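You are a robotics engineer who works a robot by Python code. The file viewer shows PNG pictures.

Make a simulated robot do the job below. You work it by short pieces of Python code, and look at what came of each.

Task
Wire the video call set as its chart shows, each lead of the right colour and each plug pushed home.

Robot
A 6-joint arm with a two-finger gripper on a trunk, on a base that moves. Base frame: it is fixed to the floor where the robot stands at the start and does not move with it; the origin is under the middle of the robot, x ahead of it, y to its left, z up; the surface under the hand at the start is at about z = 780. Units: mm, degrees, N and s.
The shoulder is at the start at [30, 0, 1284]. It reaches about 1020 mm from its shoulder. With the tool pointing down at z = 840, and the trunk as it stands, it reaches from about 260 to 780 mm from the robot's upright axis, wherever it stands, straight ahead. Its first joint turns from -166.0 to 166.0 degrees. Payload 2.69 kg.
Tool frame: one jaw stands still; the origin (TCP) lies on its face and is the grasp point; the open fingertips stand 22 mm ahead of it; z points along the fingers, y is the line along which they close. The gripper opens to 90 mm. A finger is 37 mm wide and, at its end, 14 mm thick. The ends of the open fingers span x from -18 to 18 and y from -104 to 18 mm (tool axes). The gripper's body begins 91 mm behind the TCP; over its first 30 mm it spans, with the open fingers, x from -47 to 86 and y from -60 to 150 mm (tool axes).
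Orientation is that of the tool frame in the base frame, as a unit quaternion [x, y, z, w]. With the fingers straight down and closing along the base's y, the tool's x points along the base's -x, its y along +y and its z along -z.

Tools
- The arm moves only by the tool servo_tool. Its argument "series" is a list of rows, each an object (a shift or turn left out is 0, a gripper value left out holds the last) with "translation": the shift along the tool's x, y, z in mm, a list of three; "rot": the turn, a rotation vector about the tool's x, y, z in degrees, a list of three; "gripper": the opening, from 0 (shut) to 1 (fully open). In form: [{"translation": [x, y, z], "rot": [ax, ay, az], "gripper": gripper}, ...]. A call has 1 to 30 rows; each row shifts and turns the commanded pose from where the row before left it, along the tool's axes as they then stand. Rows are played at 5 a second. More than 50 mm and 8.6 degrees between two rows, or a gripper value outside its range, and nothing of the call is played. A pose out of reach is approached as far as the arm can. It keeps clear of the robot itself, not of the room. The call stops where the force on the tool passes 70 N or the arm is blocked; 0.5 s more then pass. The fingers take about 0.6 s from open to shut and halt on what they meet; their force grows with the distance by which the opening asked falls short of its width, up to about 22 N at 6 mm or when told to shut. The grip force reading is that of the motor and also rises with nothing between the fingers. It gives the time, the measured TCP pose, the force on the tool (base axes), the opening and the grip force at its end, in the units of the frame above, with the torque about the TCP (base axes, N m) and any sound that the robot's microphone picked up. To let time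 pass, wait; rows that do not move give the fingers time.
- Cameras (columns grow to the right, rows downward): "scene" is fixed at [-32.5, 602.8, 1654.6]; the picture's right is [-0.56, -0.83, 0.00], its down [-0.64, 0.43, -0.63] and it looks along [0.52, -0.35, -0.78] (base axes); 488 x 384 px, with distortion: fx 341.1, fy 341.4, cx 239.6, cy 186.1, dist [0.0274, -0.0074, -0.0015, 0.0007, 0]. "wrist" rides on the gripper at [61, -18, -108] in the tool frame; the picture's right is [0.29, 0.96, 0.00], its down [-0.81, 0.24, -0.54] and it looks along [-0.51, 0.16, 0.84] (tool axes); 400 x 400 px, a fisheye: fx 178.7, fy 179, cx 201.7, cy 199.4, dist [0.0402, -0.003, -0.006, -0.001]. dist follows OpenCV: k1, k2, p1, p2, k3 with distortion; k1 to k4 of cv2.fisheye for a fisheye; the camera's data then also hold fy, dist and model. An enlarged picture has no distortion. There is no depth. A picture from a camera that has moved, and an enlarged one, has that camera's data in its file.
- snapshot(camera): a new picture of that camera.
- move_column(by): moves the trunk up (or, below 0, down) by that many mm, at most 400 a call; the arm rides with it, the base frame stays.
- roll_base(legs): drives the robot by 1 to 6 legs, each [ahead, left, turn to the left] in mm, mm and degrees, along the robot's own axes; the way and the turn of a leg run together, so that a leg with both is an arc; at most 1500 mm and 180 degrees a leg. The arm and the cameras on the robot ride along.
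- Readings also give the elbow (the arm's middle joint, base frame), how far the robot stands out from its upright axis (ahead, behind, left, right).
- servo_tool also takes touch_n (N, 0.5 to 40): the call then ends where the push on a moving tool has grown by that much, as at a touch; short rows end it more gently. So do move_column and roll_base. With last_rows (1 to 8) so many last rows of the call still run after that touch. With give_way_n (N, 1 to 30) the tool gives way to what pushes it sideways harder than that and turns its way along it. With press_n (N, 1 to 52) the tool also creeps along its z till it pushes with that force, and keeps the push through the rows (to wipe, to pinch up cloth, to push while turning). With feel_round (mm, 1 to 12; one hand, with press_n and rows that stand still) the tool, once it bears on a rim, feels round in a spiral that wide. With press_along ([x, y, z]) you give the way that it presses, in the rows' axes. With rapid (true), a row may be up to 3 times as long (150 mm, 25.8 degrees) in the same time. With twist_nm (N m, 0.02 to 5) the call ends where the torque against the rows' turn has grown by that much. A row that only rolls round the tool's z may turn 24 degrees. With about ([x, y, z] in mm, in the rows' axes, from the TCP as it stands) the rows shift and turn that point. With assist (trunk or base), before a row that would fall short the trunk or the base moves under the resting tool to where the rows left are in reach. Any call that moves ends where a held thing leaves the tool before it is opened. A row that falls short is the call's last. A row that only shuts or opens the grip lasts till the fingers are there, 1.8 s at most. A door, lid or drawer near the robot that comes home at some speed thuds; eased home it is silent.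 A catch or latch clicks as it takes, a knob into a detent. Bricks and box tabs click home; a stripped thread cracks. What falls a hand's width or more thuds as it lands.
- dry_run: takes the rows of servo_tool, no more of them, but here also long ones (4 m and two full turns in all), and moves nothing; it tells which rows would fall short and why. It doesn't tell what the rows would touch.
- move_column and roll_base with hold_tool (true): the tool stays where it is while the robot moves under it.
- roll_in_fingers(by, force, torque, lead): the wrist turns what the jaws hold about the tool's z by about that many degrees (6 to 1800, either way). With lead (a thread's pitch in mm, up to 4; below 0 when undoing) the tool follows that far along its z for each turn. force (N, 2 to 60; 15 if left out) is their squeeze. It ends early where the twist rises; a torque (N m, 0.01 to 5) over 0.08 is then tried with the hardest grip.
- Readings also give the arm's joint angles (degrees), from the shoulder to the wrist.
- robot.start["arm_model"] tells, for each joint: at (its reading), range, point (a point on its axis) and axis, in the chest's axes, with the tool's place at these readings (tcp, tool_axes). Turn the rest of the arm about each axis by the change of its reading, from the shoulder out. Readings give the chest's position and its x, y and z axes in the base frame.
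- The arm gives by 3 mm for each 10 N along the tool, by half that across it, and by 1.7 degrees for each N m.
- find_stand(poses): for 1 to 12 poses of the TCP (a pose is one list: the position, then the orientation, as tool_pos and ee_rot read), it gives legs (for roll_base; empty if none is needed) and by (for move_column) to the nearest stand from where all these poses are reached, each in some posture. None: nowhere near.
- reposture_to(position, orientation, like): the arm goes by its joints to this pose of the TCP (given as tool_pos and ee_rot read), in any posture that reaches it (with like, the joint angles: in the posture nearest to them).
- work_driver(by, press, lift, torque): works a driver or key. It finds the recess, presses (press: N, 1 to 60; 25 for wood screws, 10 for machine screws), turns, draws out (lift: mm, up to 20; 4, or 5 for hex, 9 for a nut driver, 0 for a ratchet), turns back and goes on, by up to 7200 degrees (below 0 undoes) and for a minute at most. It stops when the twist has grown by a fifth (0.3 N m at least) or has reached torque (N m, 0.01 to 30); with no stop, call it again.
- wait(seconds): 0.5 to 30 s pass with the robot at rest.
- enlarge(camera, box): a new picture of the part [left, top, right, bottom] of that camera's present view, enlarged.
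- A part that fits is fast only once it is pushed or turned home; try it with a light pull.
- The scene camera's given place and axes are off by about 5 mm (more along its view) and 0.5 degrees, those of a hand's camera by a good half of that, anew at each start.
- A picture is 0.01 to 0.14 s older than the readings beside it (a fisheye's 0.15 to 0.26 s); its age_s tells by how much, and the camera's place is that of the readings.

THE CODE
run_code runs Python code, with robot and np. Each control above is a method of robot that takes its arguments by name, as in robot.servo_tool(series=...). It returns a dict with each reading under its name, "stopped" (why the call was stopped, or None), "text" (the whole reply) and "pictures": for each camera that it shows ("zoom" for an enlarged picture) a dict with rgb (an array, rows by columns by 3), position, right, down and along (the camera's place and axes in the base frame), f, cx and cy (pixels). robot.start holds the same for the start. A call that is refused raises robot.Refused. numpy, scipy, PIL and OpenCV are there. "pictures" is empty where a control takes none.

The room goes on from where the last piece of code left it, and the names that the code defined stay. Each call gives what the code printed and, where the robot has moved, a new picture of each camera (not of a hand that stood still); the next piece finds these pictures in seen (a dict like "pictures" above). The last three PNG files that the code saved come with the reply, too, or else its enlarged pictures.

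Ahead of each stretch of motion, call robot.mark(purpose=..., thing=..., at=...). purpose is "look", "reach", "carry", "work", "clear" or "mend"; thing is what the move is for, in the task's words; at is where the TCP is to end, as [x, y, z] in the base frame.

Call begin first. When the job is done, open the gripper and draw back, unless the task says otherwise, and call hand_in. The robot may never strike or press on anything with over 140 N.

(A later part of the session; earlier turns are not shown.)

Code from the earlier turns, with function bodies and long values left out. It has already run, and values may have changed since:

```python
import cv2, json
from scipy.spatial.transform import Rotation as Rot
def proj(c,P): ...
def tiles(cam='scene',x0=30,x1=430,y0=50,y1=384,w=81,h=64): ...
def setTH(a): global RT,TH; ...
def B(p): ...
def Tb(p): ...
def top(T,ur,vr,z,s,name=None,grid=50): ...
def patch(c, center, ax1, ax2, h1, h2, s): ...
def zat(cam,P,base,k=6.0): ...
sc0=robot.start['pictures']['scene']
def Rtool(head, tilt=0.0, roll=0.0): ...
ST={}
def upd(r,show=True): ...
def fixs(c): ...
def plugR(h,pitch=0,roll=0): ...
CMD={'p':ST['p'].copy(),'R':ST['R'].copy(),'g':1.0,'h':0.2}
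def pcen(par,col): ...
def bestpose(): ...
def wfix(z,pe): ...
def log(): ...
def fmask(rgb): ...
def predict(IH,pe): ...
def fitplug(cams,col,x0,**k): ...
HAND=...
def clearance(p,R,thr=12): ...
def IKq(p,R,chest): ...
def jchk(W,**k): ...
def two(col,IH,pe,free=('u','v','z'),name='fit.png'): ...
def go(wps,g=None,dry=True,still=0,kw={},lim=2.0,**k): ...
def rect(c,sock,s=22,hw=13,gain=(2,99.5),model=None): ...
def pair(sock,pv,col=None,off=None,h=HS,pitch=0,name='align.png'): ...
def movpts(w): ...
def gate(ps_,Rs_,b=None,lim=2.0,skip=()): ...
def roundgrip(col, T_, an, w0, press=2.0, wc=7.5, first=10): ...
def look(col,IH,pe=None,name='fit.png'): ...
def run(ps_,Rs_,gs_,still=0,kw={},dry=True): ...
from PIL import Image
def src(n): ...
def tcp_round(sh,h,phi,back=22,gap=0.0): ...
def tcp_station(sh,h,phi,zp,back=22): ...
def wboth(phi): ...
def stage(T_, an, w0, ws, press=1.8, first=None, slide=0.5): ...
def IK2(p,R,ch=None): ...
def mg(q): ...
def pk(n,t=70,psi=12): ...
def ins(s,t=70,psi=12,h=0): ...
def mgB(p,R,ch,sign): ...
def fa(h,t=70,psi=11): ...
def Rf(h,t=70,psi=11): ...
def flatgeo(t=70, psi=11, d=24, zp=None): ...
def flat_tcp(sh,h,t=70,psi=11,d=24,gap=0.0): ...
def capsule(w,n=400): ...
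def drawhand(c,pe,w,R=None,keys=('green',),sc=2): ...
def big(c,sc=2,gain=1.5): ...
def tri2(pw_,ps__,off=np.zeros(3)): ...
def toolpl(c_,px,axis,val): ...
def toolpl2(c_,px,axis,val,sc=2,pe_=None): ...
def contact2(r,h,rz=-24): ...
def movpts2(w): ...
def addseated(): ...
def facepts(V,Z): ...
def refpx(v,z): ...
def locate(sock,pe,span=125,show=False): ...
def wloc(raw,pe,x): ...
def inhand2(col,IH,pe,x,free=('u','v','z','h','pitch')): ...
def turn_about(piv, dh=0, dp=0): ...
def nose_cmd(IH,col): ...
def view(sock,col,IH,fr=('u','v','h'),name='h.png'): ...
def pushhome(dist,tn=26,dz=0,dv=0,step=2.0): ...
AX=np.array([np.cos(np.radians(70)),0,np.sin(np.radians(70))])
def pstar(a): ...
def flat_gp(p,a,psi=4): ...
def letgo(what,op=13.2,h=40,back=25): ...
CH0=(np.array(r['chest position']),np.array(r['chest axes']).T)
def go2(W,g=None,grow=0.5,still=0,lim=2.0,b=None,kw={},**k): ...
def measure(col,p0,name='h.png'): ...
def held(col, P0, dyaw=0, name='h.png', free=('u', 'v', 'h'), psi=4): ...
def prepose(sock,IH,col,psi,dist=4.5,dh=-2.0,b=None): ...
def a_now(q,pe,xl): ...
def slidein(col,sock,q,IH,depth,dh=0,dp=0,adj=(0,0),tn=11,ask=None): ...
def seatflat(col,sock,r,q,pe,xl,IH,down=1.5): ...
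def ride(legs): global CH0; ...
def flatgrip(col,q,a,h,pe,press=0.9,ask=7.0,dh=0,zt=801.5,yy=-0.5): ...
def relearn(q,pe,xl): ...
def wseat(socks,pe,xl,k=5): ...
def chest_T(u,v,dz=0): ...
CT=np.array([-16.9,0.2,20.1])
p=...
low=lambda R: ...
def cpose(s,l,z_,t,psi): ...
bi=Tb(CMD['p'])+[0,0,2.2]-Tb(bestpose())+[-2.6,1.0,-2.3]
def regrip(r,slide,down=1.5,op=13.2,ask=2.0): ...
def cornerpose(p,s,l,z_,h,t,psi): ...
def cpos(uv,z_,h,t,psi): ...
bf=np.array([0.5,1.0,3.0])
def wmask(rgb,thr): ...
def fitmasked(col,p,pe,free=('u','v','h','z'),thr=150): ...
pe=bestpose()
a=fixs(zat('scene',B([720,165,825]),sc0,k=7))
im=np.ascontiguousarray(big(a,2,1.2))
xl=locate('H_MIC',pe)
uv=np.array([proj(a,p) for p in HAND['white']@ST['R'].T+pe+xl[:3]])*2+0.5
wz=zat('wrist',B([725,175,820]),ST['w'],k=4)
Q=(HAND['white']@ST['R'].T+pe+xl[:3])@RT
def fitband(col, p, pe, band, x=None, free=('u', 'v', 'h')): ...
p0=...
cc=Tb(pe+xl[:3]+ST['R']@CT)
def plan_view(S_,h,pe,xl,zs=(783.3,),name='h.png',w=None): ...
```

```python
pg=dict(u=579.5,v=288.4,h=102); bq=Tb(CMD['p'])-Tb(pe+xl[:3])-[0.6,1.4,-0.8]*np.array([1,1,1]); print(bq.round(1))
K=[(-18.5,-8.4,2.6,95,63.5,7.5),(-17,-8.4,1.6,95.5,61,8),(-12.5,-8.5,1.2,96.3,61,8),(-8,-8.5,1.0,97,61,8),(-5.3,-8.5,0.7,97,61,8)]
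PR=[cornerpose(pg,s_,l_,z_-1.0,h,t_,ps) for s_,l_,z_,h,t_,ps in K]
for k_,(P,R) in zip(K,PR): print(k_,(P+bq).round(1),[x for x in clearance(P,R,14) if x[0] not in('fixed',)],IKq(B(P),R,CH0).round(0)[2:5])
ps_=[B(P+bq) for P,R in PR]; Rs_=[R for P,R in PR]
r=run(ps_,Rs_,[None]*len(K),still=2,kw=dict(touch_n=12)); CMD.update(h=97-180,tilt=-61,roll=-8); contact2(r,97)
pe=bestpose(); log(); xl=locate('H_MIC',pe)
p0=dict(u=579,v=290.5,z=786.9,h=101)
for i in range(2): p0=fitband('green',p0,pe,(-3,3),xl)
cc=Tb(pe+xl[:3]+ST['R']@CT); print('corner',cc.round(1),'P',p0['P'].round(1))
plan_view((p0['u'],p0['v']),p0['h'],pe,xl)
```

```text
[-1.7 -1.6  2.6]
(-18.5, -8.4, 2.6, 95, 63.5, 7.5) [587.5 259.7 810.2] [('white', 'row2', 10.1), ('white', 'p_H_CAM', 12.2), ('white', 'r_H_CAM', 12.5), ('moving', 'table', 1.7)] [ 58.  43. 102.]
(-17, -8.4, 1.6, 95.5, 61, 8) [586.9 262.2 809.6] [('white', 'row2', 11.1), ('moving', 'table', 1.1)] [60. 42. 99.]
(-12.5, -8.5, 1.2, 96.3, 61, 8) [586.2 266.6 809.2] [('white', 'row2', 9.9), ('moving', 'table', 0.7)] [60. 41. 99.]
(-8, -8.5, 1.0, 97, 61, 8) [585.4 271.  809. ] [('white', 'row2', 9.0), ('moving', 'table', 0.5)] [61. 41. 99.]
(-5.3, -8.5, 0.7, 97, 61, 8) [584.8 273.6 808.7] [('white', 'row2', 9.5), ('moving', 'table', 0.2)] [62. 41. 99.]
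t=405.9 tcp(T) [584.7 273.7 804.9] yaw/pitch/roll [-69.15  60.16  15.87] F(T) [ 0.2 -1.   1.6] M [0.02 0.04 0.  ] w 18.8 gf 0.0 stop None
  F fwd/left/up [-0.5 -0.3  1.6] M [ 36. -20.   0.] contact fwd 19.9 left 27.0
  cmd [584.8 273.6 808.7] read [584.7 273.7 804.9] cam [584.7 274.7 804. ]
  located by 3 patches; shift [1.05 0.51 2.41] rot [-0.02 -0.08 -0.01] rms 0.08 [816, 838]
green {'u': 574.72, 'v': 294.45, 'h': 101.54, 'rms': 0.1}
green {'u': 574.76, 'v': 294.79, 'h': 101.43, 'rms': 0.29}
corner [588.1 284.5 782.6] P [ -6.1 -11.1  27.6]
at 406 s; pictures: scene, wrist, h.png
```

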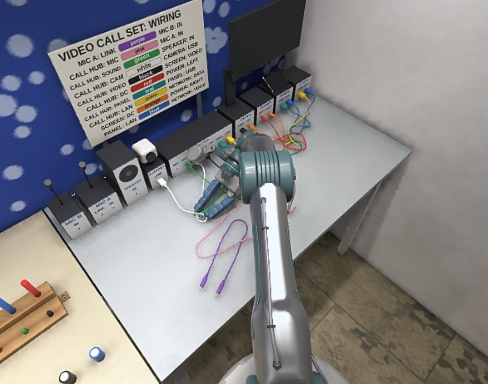

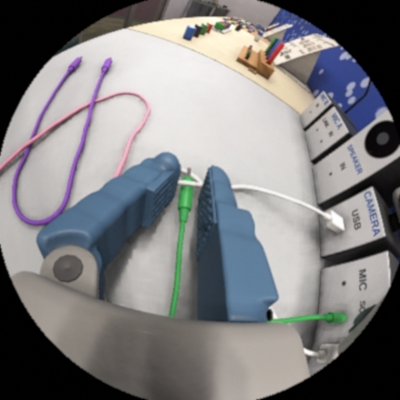

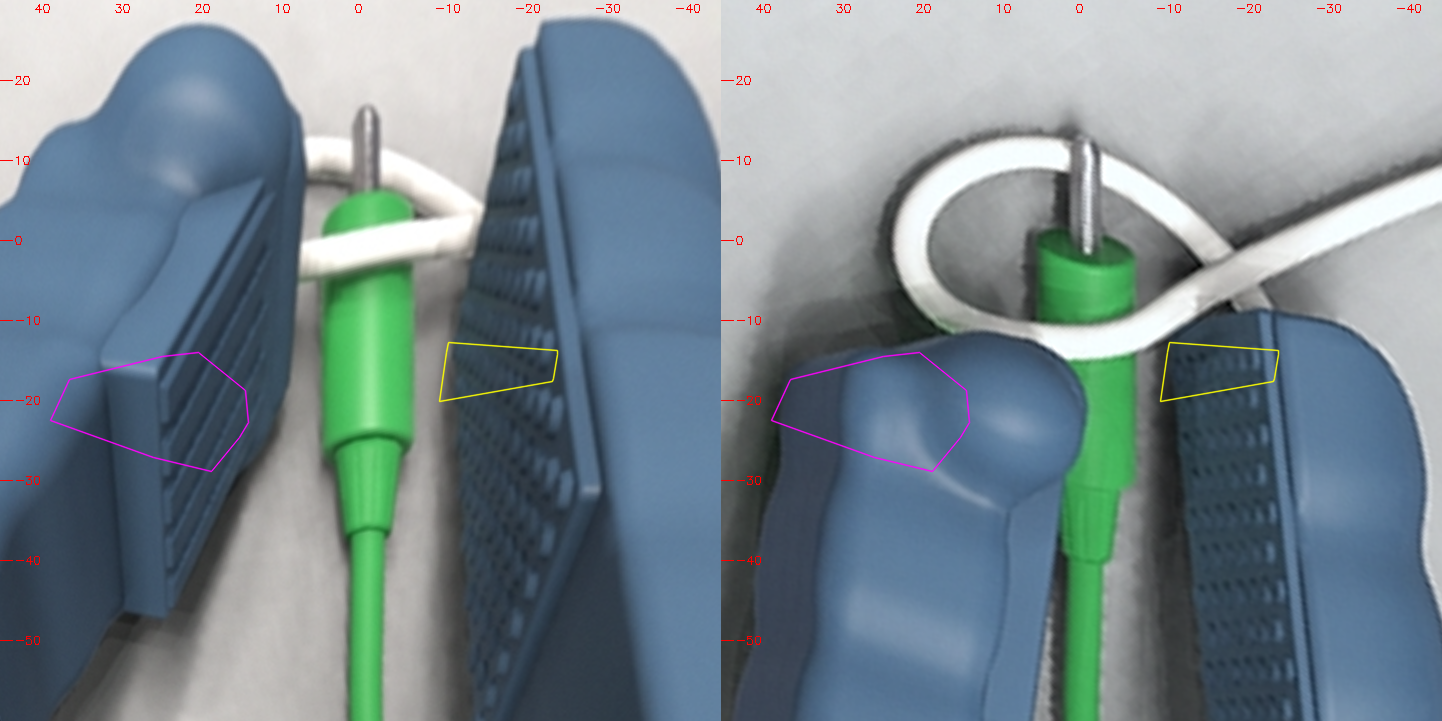

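```python
h_=np.radians(101.4); ef=np.array([np.cos(h_),np.sin(h_),0]); el=np.array([-np.sin(h_),np.cos(h_),0]); c=Tb(CMD['p'])
R2=Rf(98.5,61,8); cn=c+Tb(CMD['R']@CT)-Tb(R2@CT)
pts=[cn+ef*3.5+el*1+[0,0,0.7],cn+ef*7.5+el*2.2+[0,0,0.7],cn+ef*10.3+el*2.8+[0,0,0.2]]
print(clearance(pts[-1]-bq,R2,14))
r=run([B(p) for p in pts],[R2]*3,[None]*3,still=2,kw=dict(touch_n=12),dry=False); CMD.update(h=98.5-180); contact2(r,98.5)
pe=bestpose(); log(); xl=np.r_[B([1.3,1.0,2.5]),B([-0.1,-0.1,0])]
p0=dict(u=572.5,v=299,z=786.9,h=101)
for i in range(2): p0=fitband('green',p0,pe,(-4,8),xl)
cc=Tb(pe+xl[:3]+ST['R']@CT); print('corner',cc.round(1),'P',p0['P'].round(1))
plan_view((p0['u'],p0['v']),p0['h'],pe,xl)
```

```text
[('fixed', 'table', -1.4), ('white', 'row2', 10.4), ('moving', 'table', 0.4)]
t=407.1 tcp(T) [578.1 283.4 804.4] yaw/pitch/roll [-67.62  60.13  15.73] F(T) [ 0.3 -0.5  0.9] M [ 0.05  0.05 -0.04] w 19.1 gf 0.1 stop None
  F fwd/left/up [-0.6 -0.6  0.8] M [ 45. -56. -40.] contact fwd 82.0 left 69.2
  cmd [580.3 283.1 808.9] read [578.1 283.4 804.4] cam [579.9 282.7 802.9]
green {'u': 570.03, 'v': 299.04, 'h': 101.96, 'rms': 0.1}
green {'u': 569.98, 'v': 299.08, 'h': 101.98, 'rms': 0.13}
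corner [582.4 293.9 781.9] P [ -7.8 -10.5  23.1]
at 407 s; pictures: scene, wrist, h.png
```

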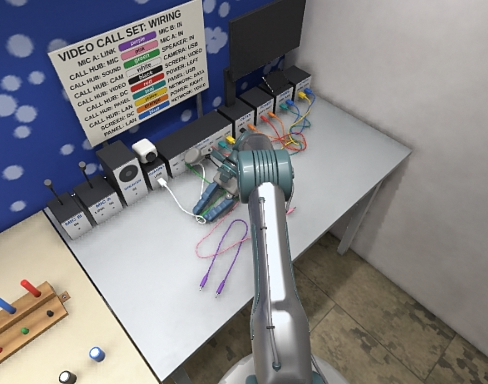

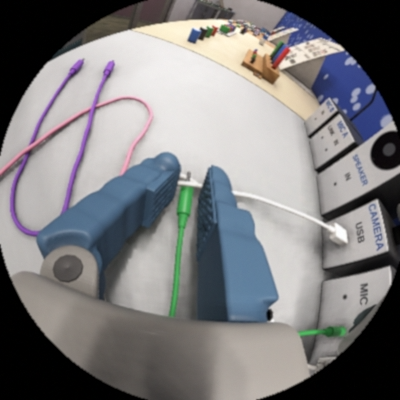

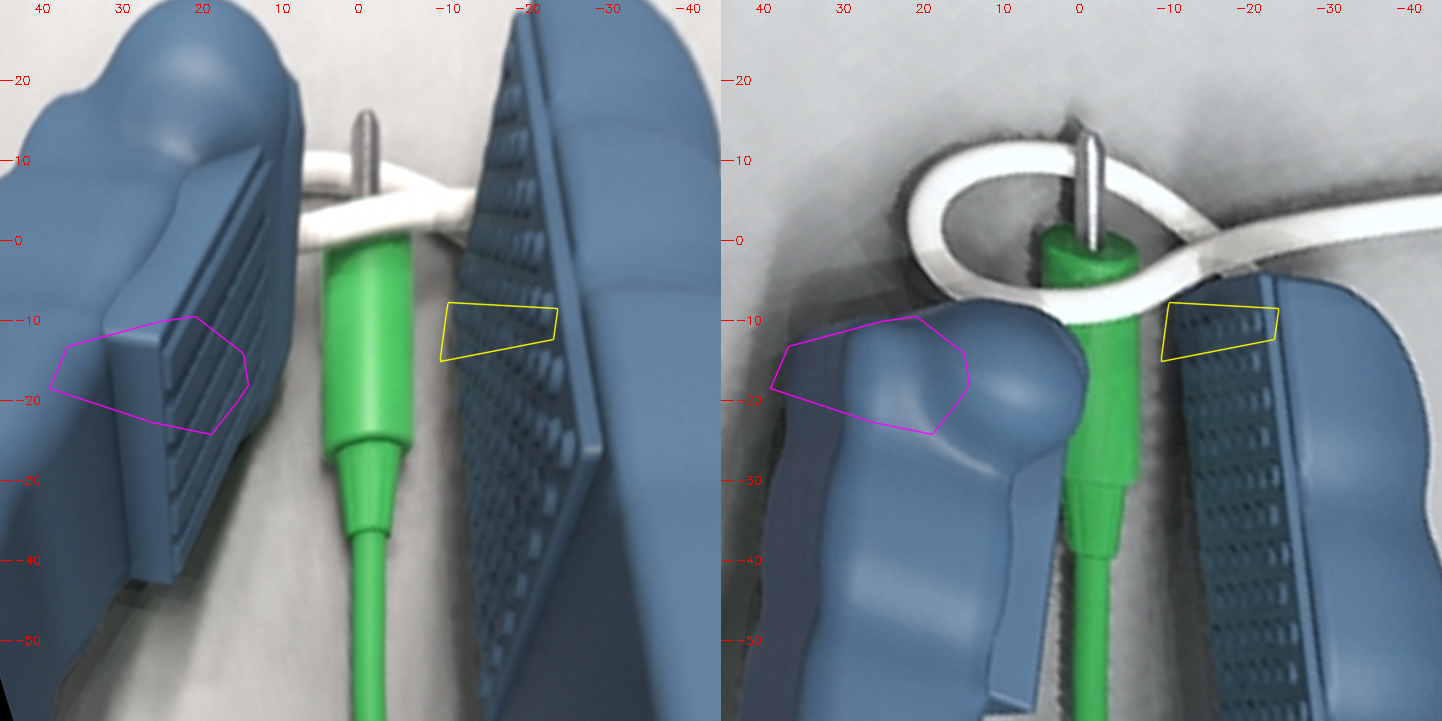

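```python
c=Tb(CMD['p'])+el*1.5
r=run([B(c+[0,0,-0.3]),B(c+[0,0,-1.4])],[CMD['R']]*2,[14.5/90,None],still=2,dry=False); contact2(r,98.5)
if r['mean force'][2]<2.5:
    r=run([CMD['p']+[0,0,-1.2]],[CMD['R']],[None],still=2,dry=False); contact2(r,98.5)
r=upd(robot.servo_tool(series=[{'gripper':7.0/90},{},{}])); CMD['g']=7.0/90; contact2(r,98.5)
pe=bestpose(); log()
p0=dict(u=573.5,v=299,z=786.9,h=101)
for i in range(2): p0=fitband('green',p0,pe,(-4,8),xl)
cc=Tb(pe+xl[:3]+ST['R']@CT); print('corner',cc.round(1),'P',p0['P'].round(1))
plan_view((p0['u'],p0['v']),p0['h'],pe,xl)
```

```text
t=408.0 tcp(T) [578.  282.9 804.3] yaw/pitch/roll [-67.47  60.08  15.99] F(T) [ 0.5 -0.9  0.5] M [ 0.03 -0.03  0.  ] w 13.9 gf 0.0 stop None
  F fwd/left/up [-0.4 -0.2  1.4] M [-38. -20.   0.] contact fwd 20.9 left -23.0
t=408.9 tcp(T) [577.9 282.9 804.3] yaw/pitch/roll [-67.18  60.13  16.28] F(T) [ 1.5 -0.7  4.8] M [ 0.07 -0.04 -0.04] w 13.9 gf 0.0 stop None
  F fwd/left/up [-1.3 -1.7  4.5] M [-52. -68. -40.] contact fwd 22.0 left -2.5
t=409.9 tcp(T) [577.8 283.  804.4] yaw/pitch/roll [-67.06  60.36  16.53] F(T) [-0.3  0.6  5.4] M [0.07 0.06 0.02] w 8.4 gf 12.1 stop None
  F fwd/left/up [-0.3 -0.5  4.8] M [ 49. -78.  20.] contact fwd 17.7 left 12.7
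  cmd [578.8 282.8 806.3] read [577.8 283.  804.4] cam [577.5 282.3 802.9]
green {'u': 570.03, 'v': 299.36, 'h': 111.17, 'rms': 0.09}
green {'u': 570.03, 'v': 299.36, 'h': 111.16, 'rms': 0.09}
corner [581.1 293.6 782. ] P [-7.9 -9.1 23.5]
at 410 s; pictures: scene, wrist, h.png
```

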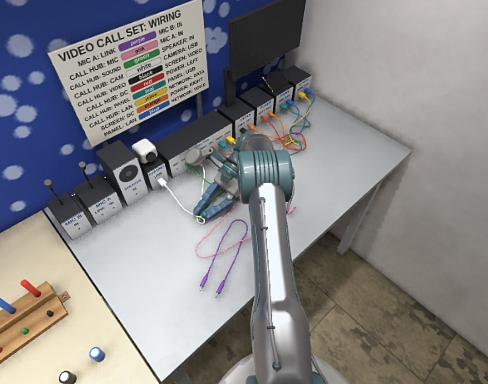

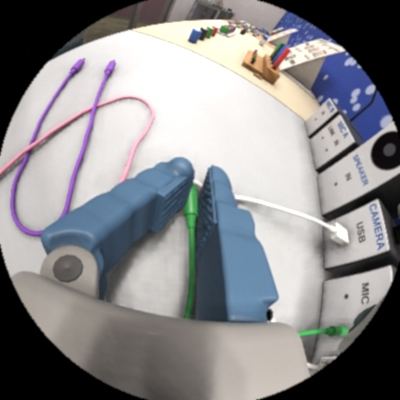

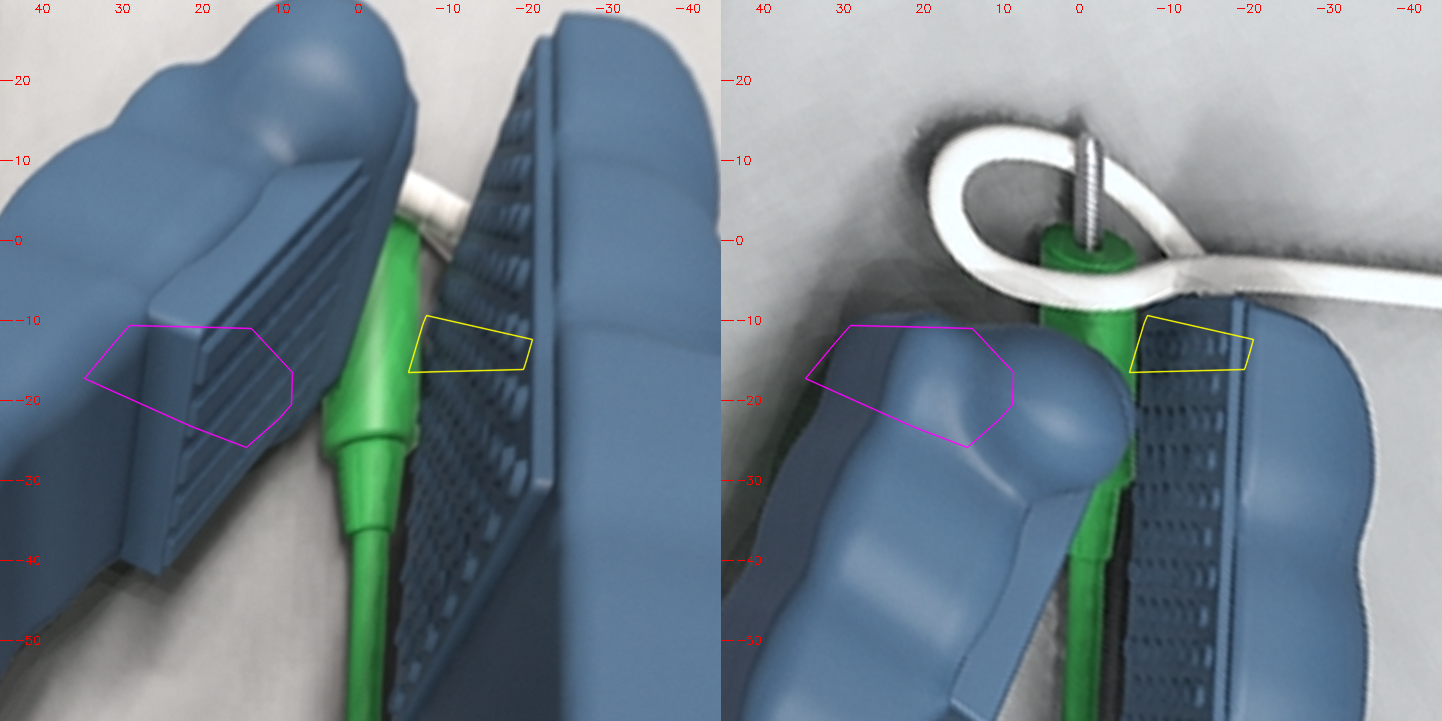

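```python
IH=(p0['P'].copy(),ST['R'].T@plugR(p0['h'])); c=Tb(CMD['p'])
robot.mark(purpose='carry',thing='green plug 2 out of the white loop, toward SPEAKER IN',at=[float(x) for x in B([575,365,806])])
h_=np.radians(108); ef=np.array([np.cos(h_),np.sin(h_),0])
W=[(c-ef*8+[0,0,6],*fa(98,60,8)),(c-ef*30+[-8,0,20],*fa(92,54,8)),(c-ef*42+[-14,0,58],*fa(84,47,8))]
jchk(W,vmax=20,wmax=4,rad=15)
r=go2(W,still=1,vmax=20,wmax=4,rad=15,b=bq,lim=3)
pe=bestpose()
p=predict(IH,pe); wz=zat('wrist',B([p['u'],p['v'],p['z']]),ST['w'],k=2.5); a=zat('scene',B([580,275,810]),sc0,k=6)
Image.fromarray(np.hstack([cv2.resize(big(wz,2,1.1),(770,770)),big(a,2,1.0)])).save('h.png')
```

```text
rows 8 min [39. 51. 64. 40. 81. 25.] max [42. 66. 78. 41. 98. 32.] step [1. 3. 3. 0. 3. 1.]
   1 [580. 279. 809. -82. -60.  -8.] [('fixed', 'table', -2.7), ('moving', 'table', -0.7)]
   2 [581. 271. 815. -83. -59.  -8.] [('fixed', 'table', 2.6), ('moving', 'table', 5.0)]
t=411.1 tcp(T) [581.2 266.1 812.2] yaw/pitch/roll [-71.61  56.8   14.68] F(T) [ 0.5 -1.   0.8] M [0.02 0.01 0.  ] w 6.4 gf 0.1 stop stopped in row 4: the held thing left the tool; the commanded pose is now the measured one
!! STOPPED
Traceback (most recent call last):
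  File "code246", line 7, in <module>
    r=go2(W,still=1,vmax=20,wmax=4,rad=15,b=bq,lim=3)
  File "code207", line 6, in go2
    if r['stopped']: raise RuntimeError('stopped: '+r['stopped'])
                     ^^^^^^^^^^^^^^^^^^^^^^^^^^^^^^^^^^^^^^^^^^^^
RuntimeError: stopped: stopped in row 4: the held thing left the tool; the commanded pose is now the measured one
at 411 s; pictures: scene, wrist
```

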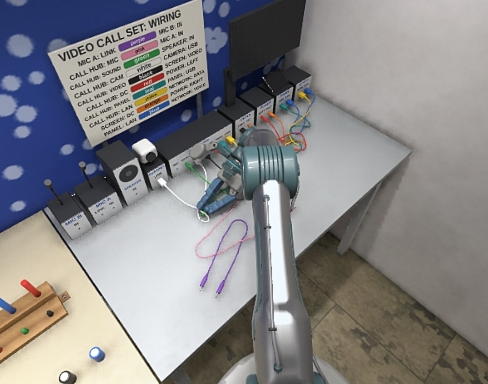

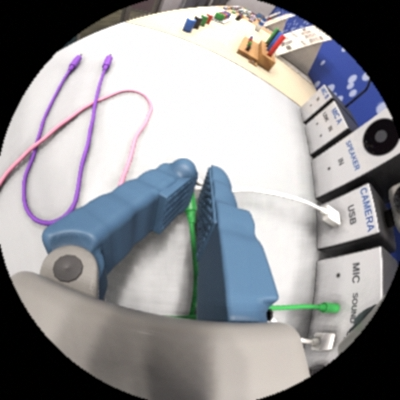

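```python
CMD['p']=ST['p']+B([0.5,0,3.5]); CMD['R']=ST['R'].copy()
def sync_angles():
    R0_=np.array([[-1,0,0],[0,1,0],[0,0,-1.]]); e=Rot.from_matrix(RT.T@CMD['R']@R0_).as_euler('ZXY',degrees=True)
    h=e[0]+360*round((CMD['h']-e[0])/360); CMD.update(h=h,roll=-e[1],tilt=-e[2]); print('  angles',round(h+180,1),round(e[2],1),round(e[1],1))
sync_angles(); print(np.abs(Rtool(CMD['h'],CMD['tilt'],CMD['roll'])-CMD['R']).max())
pe=bestpose(); log(); xl=locate('H_MIC',pe)
plan_view((570,295),110,pe,xl)
```

```text
angles 96.0 57.7 8.0
1.6653345369377348e-16
  cmd [581.7 266.1 815.7] read [581.2 266.1 812.2] cam [578.8 267.1 811.6]
  located by 4 patches; shift [2.83 1.73 1.23] rot [-0.03 -0.09 -0.02] rms 0.18 [816, 838]
at 411 s; pictures: h.png
```

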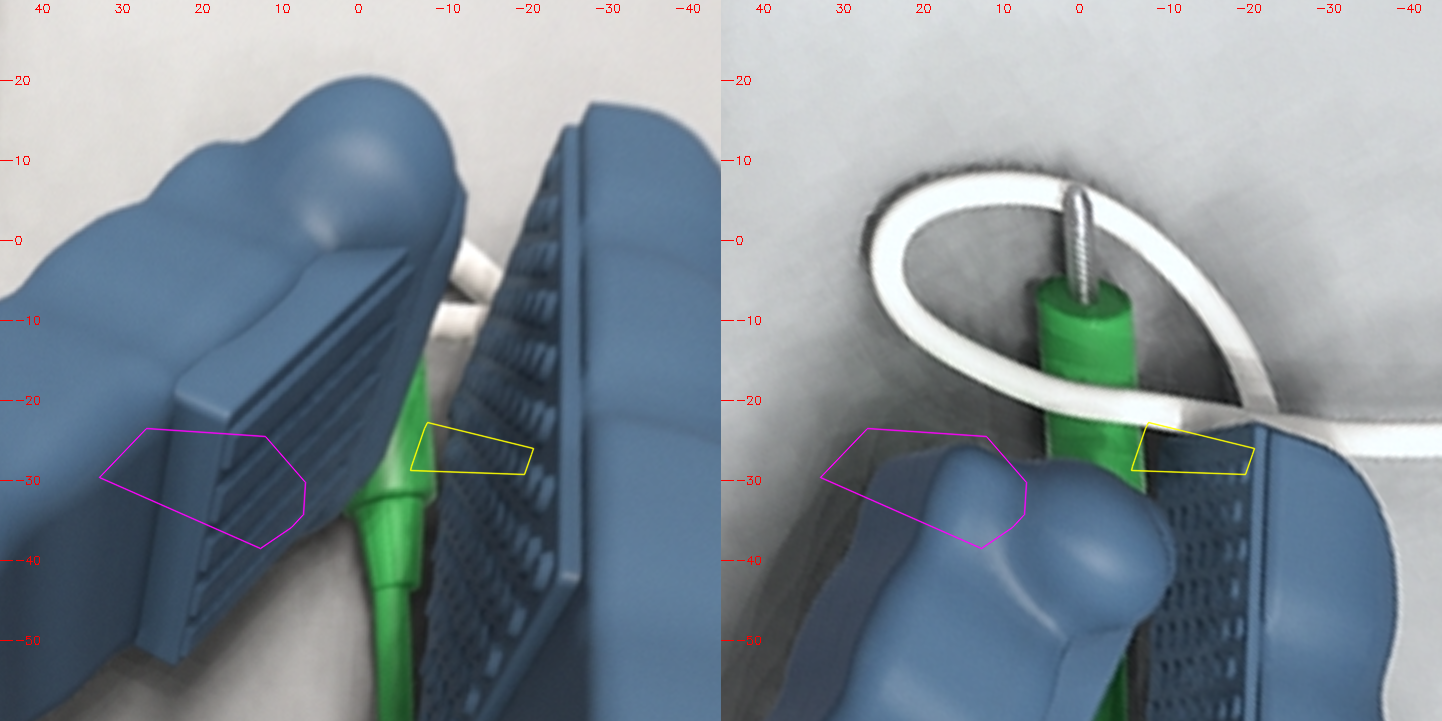

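```python
import time
TT=tiles()
im=top(TT,(330,800),(0,640),790,2.0,'top.png')
w=robot.snapshot(camera='wrist')['pictures']['wrist']
s_=robot.snapshot(camera='scene')['pictures']['scene']
Image.fromarray(np.hstack([cv2.resize(big(w,2,1.2),(768,768)),big(s_,2,1.2)])).save('a.png')
z=zat('scene',B([575,290,790]),sc0,k=6)
Image.fromarray(big(z,2,1.3)).save('b.png')
print(Tb(ST['p']),CMD, ST.keys())
```

```text
[581.2412045  266.07634655 812.2       ] {'p': array([534.49418076, 351.47606169, 815.7       ]), 'R': array([[-0.24976867,  0.95759045, -0.14365286],
       [ 0.48733609,  0.2525107 ,  0.83590782],
       [ 0.83673123,  0.13877636, -0.52973765]]), 'g': 0.07777777777777778, 'h': np.float64(-83.9777226867168), 'tilt': np.float64(-57.66194727563003), 'roll': np.float64(-7.977045584285726)} dict_keys(['p', 'R', 'r', 'w', 'pc', 'pe', 'zc', 'pv', 'line', 'pull', 'gp'])
at 411 s; pictures: top.png, a.png, b.png
```

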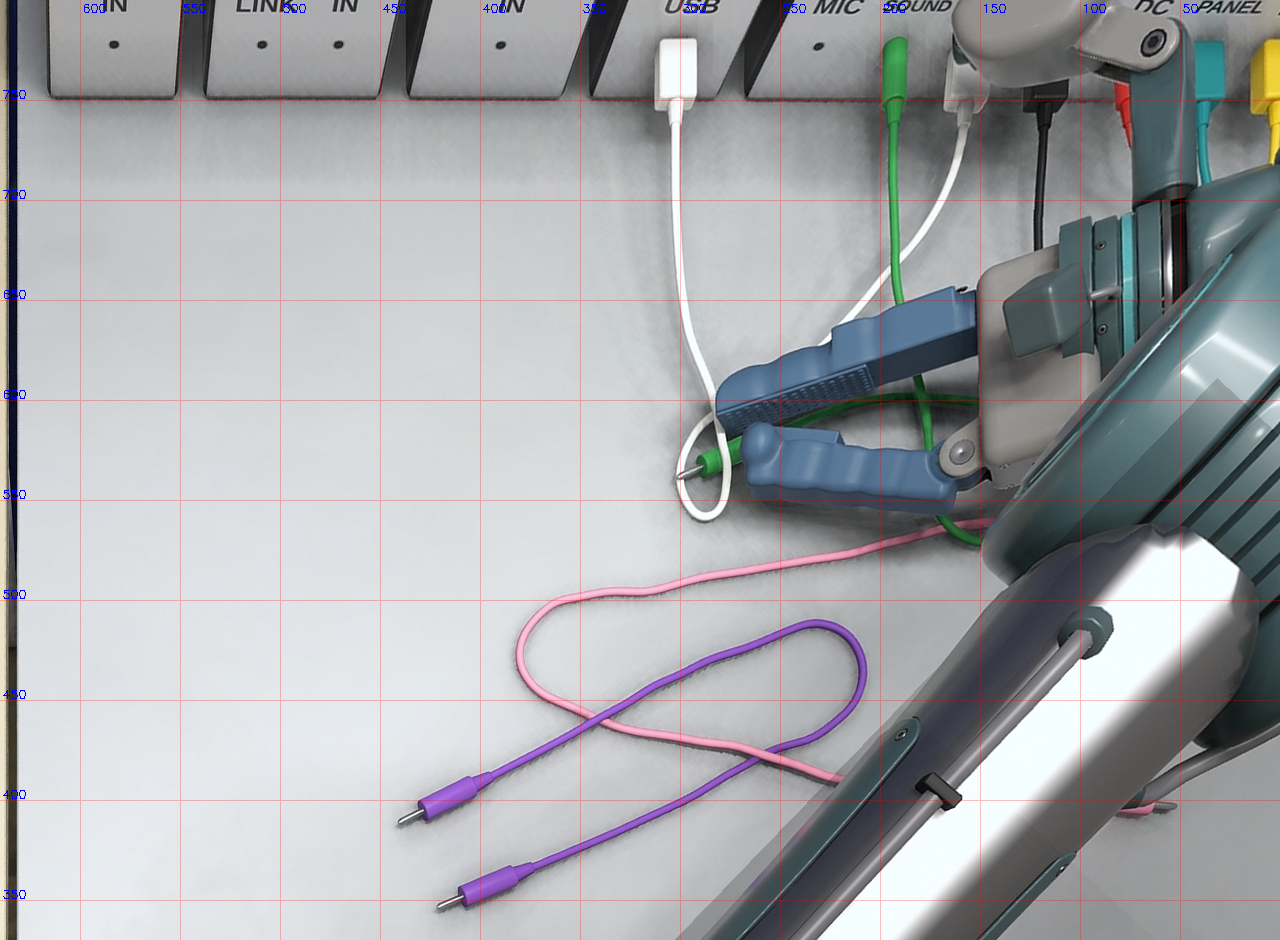

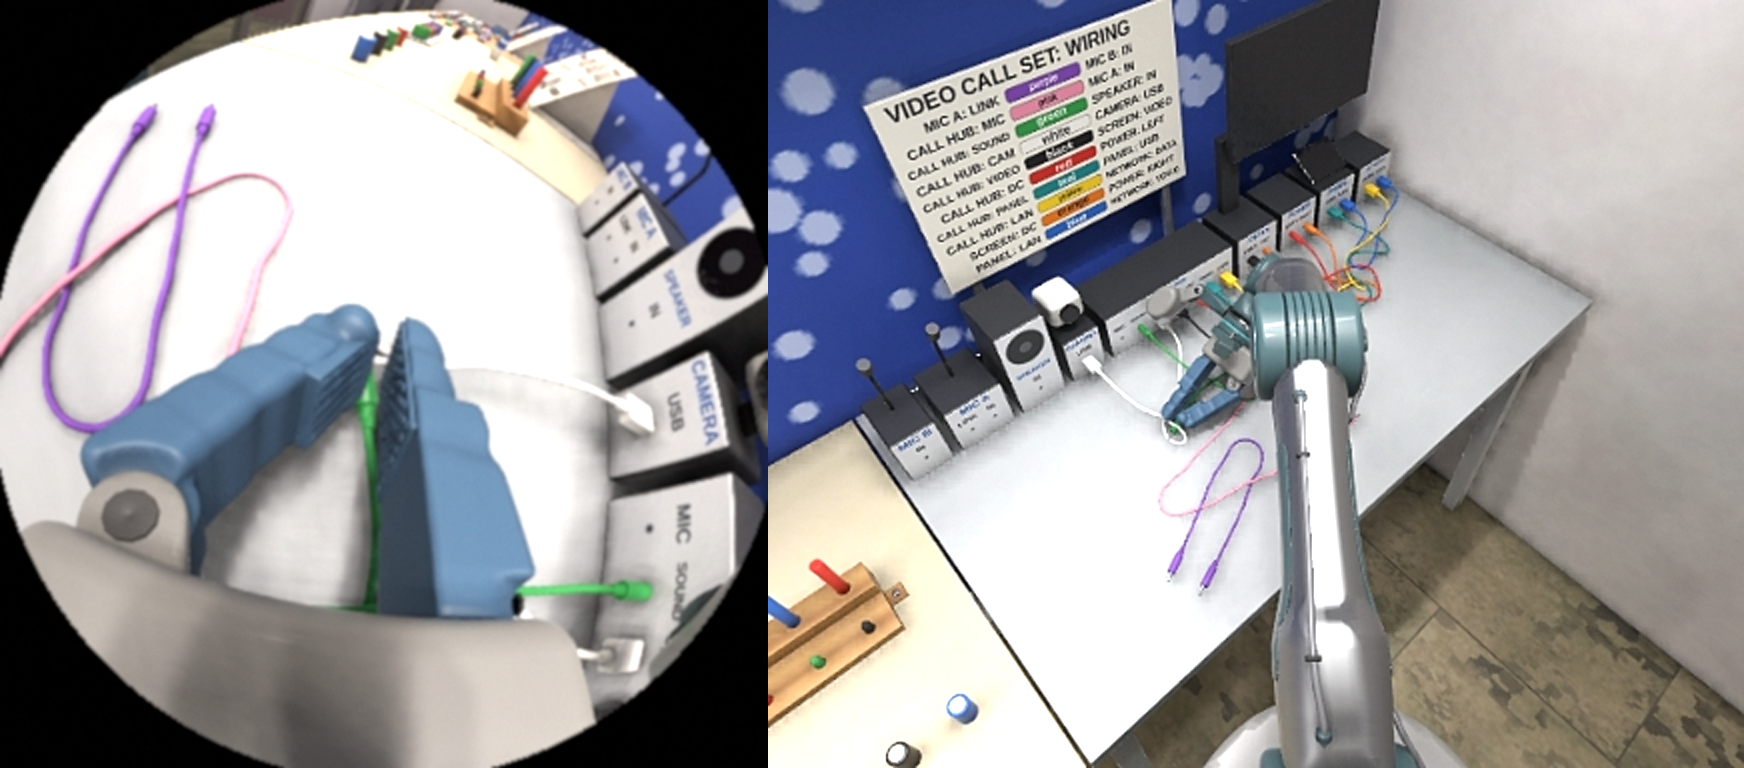

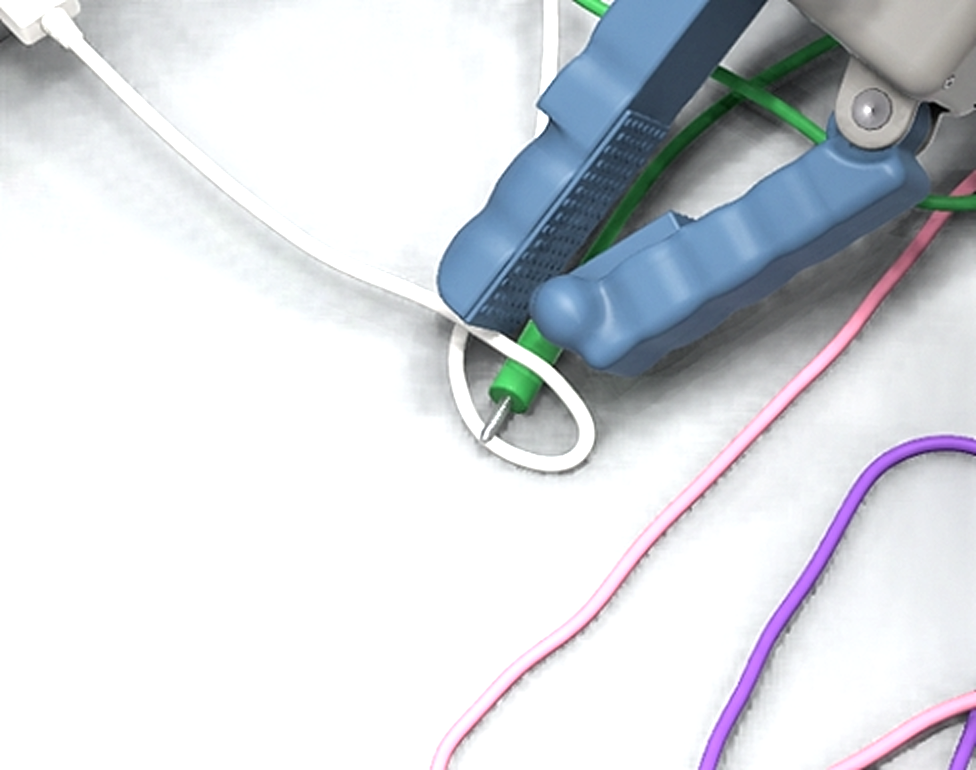

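```python
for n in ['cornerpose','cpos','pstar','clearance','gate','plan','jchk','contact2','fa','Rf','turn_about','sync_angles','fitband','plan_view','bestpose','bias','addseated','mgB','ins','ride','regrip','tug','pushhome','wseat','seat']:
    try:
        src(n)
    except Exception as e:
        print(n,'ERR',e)
print('CT',CT,'AX',AX,'bf',bf,'bi',bi)
print({k:(v.shape,v.min(0).round(0),v.max(0).round(0)) if hasattr(v,'shape') else v for k,v in HAND.items()} if isinstance(HAND,dict) else HAND)
```

```text
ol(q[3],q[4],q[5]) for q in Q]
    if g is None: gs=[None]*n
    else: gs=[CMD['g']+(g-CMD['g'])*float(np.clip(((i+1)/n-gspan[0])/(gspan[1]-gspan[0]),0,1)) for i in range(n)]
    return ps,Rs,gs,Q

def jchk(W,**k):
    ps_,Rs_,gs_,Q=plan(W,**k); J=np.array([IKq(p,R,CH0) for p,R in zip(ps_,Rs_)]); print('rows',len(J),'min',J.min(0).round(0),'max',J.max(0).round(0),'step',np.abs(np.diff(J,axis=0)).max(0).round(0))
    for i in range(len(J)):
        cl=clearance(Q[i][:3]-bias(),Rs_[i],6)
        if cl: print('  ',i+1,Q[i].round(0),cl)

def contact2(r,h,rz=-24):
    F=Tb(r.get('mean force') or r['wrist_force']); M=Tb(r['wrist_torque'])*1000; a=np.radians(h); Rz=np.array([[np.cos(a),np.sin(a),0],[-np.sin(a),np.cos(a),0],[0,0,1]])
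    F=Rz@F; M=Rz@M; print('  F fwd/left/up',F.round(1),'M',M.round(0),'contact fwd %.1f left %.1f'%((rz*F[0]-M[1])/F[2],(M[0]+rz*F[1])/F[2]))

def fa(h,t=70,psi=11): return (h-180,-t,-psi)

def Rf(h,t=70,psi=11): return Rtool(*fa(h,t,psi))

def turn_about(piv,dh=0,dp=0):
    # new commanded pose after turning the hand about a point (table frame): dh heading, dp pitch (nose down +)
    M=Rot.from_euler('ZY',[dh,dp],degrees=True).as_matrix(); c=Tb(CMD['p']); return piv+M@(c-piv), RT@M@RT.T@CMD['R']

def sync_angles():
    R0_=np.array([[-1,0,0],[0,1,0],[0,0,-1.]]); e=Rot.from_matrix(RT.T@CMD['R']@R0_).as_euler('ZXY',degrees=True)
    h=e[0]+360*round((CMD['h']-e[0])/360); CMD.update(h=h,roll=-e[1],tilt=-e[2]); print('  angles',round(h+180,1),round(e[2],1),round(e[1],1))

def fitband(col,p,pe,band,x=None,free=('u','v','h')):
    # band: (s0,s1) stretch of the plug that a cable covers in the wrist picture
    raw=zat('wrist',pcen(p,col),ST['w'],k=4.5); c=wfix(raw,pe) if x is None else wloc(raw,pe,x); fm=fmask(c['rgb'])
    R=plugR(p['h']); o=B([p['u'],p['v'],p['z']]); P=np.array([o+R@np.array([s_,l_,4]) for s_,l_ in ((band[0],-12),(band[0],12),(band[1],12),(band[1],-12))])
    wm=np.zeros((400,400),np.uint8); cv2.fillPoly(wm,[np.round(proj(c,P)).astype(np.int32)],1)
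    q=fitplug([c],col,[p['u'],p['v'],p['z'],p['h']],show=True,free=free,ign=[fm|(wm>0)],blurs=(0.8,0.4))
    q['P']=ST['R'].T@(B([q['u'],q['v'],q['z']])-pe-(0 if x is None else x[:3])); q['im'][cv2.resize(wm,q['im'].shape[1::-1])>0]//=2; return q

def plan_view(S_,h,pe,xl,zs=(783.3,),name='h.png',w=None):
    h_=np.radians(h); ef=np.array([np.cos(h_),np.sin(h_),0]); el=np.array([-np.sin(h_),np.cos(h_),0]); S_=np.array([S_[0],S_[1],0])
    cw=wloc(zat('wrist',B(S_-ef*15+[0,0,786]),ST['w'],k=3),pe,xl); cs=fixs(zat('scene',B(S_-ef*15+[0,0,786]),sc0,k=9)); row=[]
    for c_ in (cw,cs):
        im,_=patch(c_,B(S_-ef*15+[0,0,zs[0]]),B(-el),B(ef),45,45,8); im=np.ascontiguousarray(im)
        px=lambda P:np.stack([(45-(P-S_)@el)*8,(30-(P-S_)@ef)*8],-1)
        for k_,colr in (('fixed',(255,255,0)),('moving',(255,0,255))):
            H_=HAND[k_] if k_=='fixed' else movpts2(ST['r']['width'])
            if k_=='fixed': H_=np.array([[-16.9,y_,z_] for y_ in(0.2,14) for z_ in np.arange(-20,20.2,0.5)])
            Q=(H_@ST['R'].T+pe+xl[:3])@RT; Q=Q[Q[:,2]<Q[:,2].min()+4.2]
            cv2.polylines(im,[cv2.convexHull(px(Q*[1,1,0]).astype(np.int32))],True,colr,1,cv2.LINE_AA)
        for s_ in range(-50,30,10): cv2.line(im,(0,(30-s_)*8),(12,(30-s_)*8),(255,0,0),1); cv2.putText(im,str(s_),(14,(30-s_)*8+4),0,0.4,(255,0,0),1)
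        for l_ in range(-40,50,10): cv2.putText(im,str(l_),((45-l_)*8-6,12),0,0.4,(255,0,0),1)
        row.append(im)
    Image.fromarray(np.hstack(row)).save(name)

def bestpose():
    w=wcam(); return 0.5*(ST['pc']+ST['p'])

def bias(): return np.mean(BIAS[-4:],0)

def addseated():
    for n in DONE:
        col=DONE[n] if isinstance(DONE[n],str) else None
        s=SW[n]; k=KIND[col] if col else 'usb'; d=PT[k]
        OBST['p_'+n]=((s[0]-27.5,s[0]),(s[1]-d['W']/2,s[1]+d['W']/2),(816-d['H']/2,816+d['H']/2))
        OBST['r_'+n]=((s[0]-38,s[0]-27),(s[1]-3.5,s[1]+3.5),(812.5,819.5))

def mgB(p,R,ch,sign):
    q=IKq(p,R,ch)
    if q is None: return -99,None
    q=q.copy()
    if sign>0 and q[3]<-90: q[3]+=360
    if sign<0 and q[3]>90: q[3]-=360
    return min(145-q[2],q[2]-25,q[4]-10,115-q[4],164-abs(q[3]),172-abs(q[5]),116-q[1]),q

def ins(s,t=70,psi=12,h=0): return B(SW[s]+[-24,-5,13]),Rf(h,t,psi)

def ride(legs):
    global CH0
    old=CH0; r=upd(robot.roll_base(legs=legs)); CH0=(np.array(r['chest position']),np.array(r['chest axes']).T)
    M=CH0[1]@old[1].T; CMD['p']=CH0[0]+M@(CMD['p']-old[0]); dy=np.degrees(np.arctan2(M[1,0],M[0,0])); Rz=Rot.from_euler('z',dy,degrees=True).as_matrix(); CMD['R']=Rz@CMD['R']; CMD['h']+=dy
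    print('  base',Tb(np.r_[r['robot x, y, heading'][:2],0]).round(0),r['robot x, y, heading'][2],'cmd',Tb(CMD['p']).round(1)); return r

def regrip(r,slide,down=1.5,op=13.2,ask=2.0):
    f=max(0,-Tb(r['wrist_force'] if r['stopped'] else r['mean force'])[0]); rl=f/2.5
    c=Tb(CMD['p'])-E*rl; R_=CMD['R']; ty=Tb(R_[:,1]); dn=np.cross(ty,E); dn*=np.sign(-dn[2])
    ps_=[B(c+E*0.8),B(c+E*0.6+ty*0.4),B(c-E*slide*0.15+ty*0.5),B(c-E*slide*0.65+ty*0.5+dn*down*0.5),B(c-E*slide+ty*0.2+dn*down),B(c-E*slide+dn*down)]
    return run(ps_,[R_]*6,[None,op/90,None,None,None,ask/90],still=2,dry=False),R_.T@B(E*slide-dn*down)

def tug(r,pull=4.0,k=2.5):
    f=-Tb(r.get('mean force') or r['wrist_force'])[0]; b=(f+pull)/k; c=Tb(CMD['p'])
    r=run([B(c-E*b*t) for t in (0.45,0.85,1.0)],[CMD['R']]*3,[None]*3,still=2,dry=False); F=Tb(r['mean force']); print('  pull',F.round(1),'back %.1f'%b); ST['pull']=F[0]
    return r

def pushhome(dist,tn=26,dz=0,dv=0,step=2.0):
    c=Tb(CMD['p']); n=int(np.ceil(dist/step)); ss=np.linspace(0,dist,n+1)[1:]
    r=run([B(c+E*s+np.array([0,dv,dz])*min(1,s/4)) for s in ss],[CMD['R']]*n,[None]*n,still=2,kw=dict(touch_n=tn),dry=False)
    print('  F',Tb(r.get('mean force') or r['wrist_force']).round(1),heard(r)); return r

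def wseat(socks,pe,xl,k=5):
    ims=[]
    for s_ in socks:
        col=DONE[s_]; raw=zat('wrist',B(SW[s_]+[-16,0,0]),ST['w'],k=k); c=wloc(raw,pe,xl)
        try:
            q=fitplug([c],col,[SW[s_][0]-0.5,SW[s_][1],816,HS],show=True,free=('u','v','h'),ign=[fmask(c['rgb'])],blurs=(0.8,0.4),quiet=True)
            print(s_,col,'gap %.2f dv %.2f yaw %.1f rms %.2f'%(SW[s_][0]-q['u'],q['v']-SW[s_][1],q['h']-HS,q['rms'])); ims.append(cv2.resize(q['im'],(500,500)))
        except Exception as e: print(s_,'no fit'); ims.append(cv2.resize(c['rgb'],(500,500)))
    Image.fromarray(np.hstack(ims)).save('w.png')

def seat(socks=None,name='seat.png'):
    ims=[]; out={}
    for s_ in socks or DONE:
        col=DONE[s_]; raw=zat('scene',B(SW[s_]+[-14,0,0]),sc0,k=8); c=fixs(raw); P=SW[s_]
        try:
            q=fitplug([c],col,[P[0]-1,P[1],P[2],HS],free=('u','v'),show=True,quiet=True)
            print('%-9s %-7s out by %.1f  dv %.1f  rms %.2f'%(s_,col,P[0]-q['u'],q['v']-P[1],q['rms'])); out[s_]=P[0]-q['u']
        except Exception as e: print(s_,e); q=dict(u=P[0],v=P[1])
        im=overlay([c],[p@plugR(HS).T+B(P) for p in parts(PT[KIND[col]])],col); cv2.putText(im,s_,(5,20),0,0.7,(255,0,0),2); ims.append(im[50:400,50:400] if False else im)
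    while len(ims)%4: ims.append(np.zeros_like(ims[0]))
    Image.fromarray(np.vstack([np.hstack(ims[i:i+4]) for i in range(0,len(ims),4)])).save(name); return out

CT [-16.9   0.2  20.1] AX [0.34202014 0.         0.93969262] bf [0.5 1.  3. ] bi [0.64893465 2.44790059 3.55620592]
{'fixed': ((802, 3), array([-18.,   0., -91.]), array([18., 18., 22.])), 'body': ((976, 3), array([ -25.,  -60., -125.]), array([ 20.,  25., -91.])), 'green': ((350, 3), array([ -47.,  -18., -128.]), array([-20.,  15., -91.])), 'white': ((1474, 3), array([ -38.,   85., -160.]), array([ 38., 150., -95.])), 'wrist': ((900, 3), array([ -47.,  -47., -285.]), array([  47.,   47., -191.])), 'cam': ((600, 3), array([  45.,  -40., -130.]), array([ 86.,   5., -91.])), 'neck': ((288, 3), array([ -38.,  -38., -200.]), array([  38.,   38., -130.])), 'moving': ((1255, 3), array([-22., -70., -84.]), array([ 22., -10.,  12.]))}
at 411 s; pictures: none, as the robot has not moved
```

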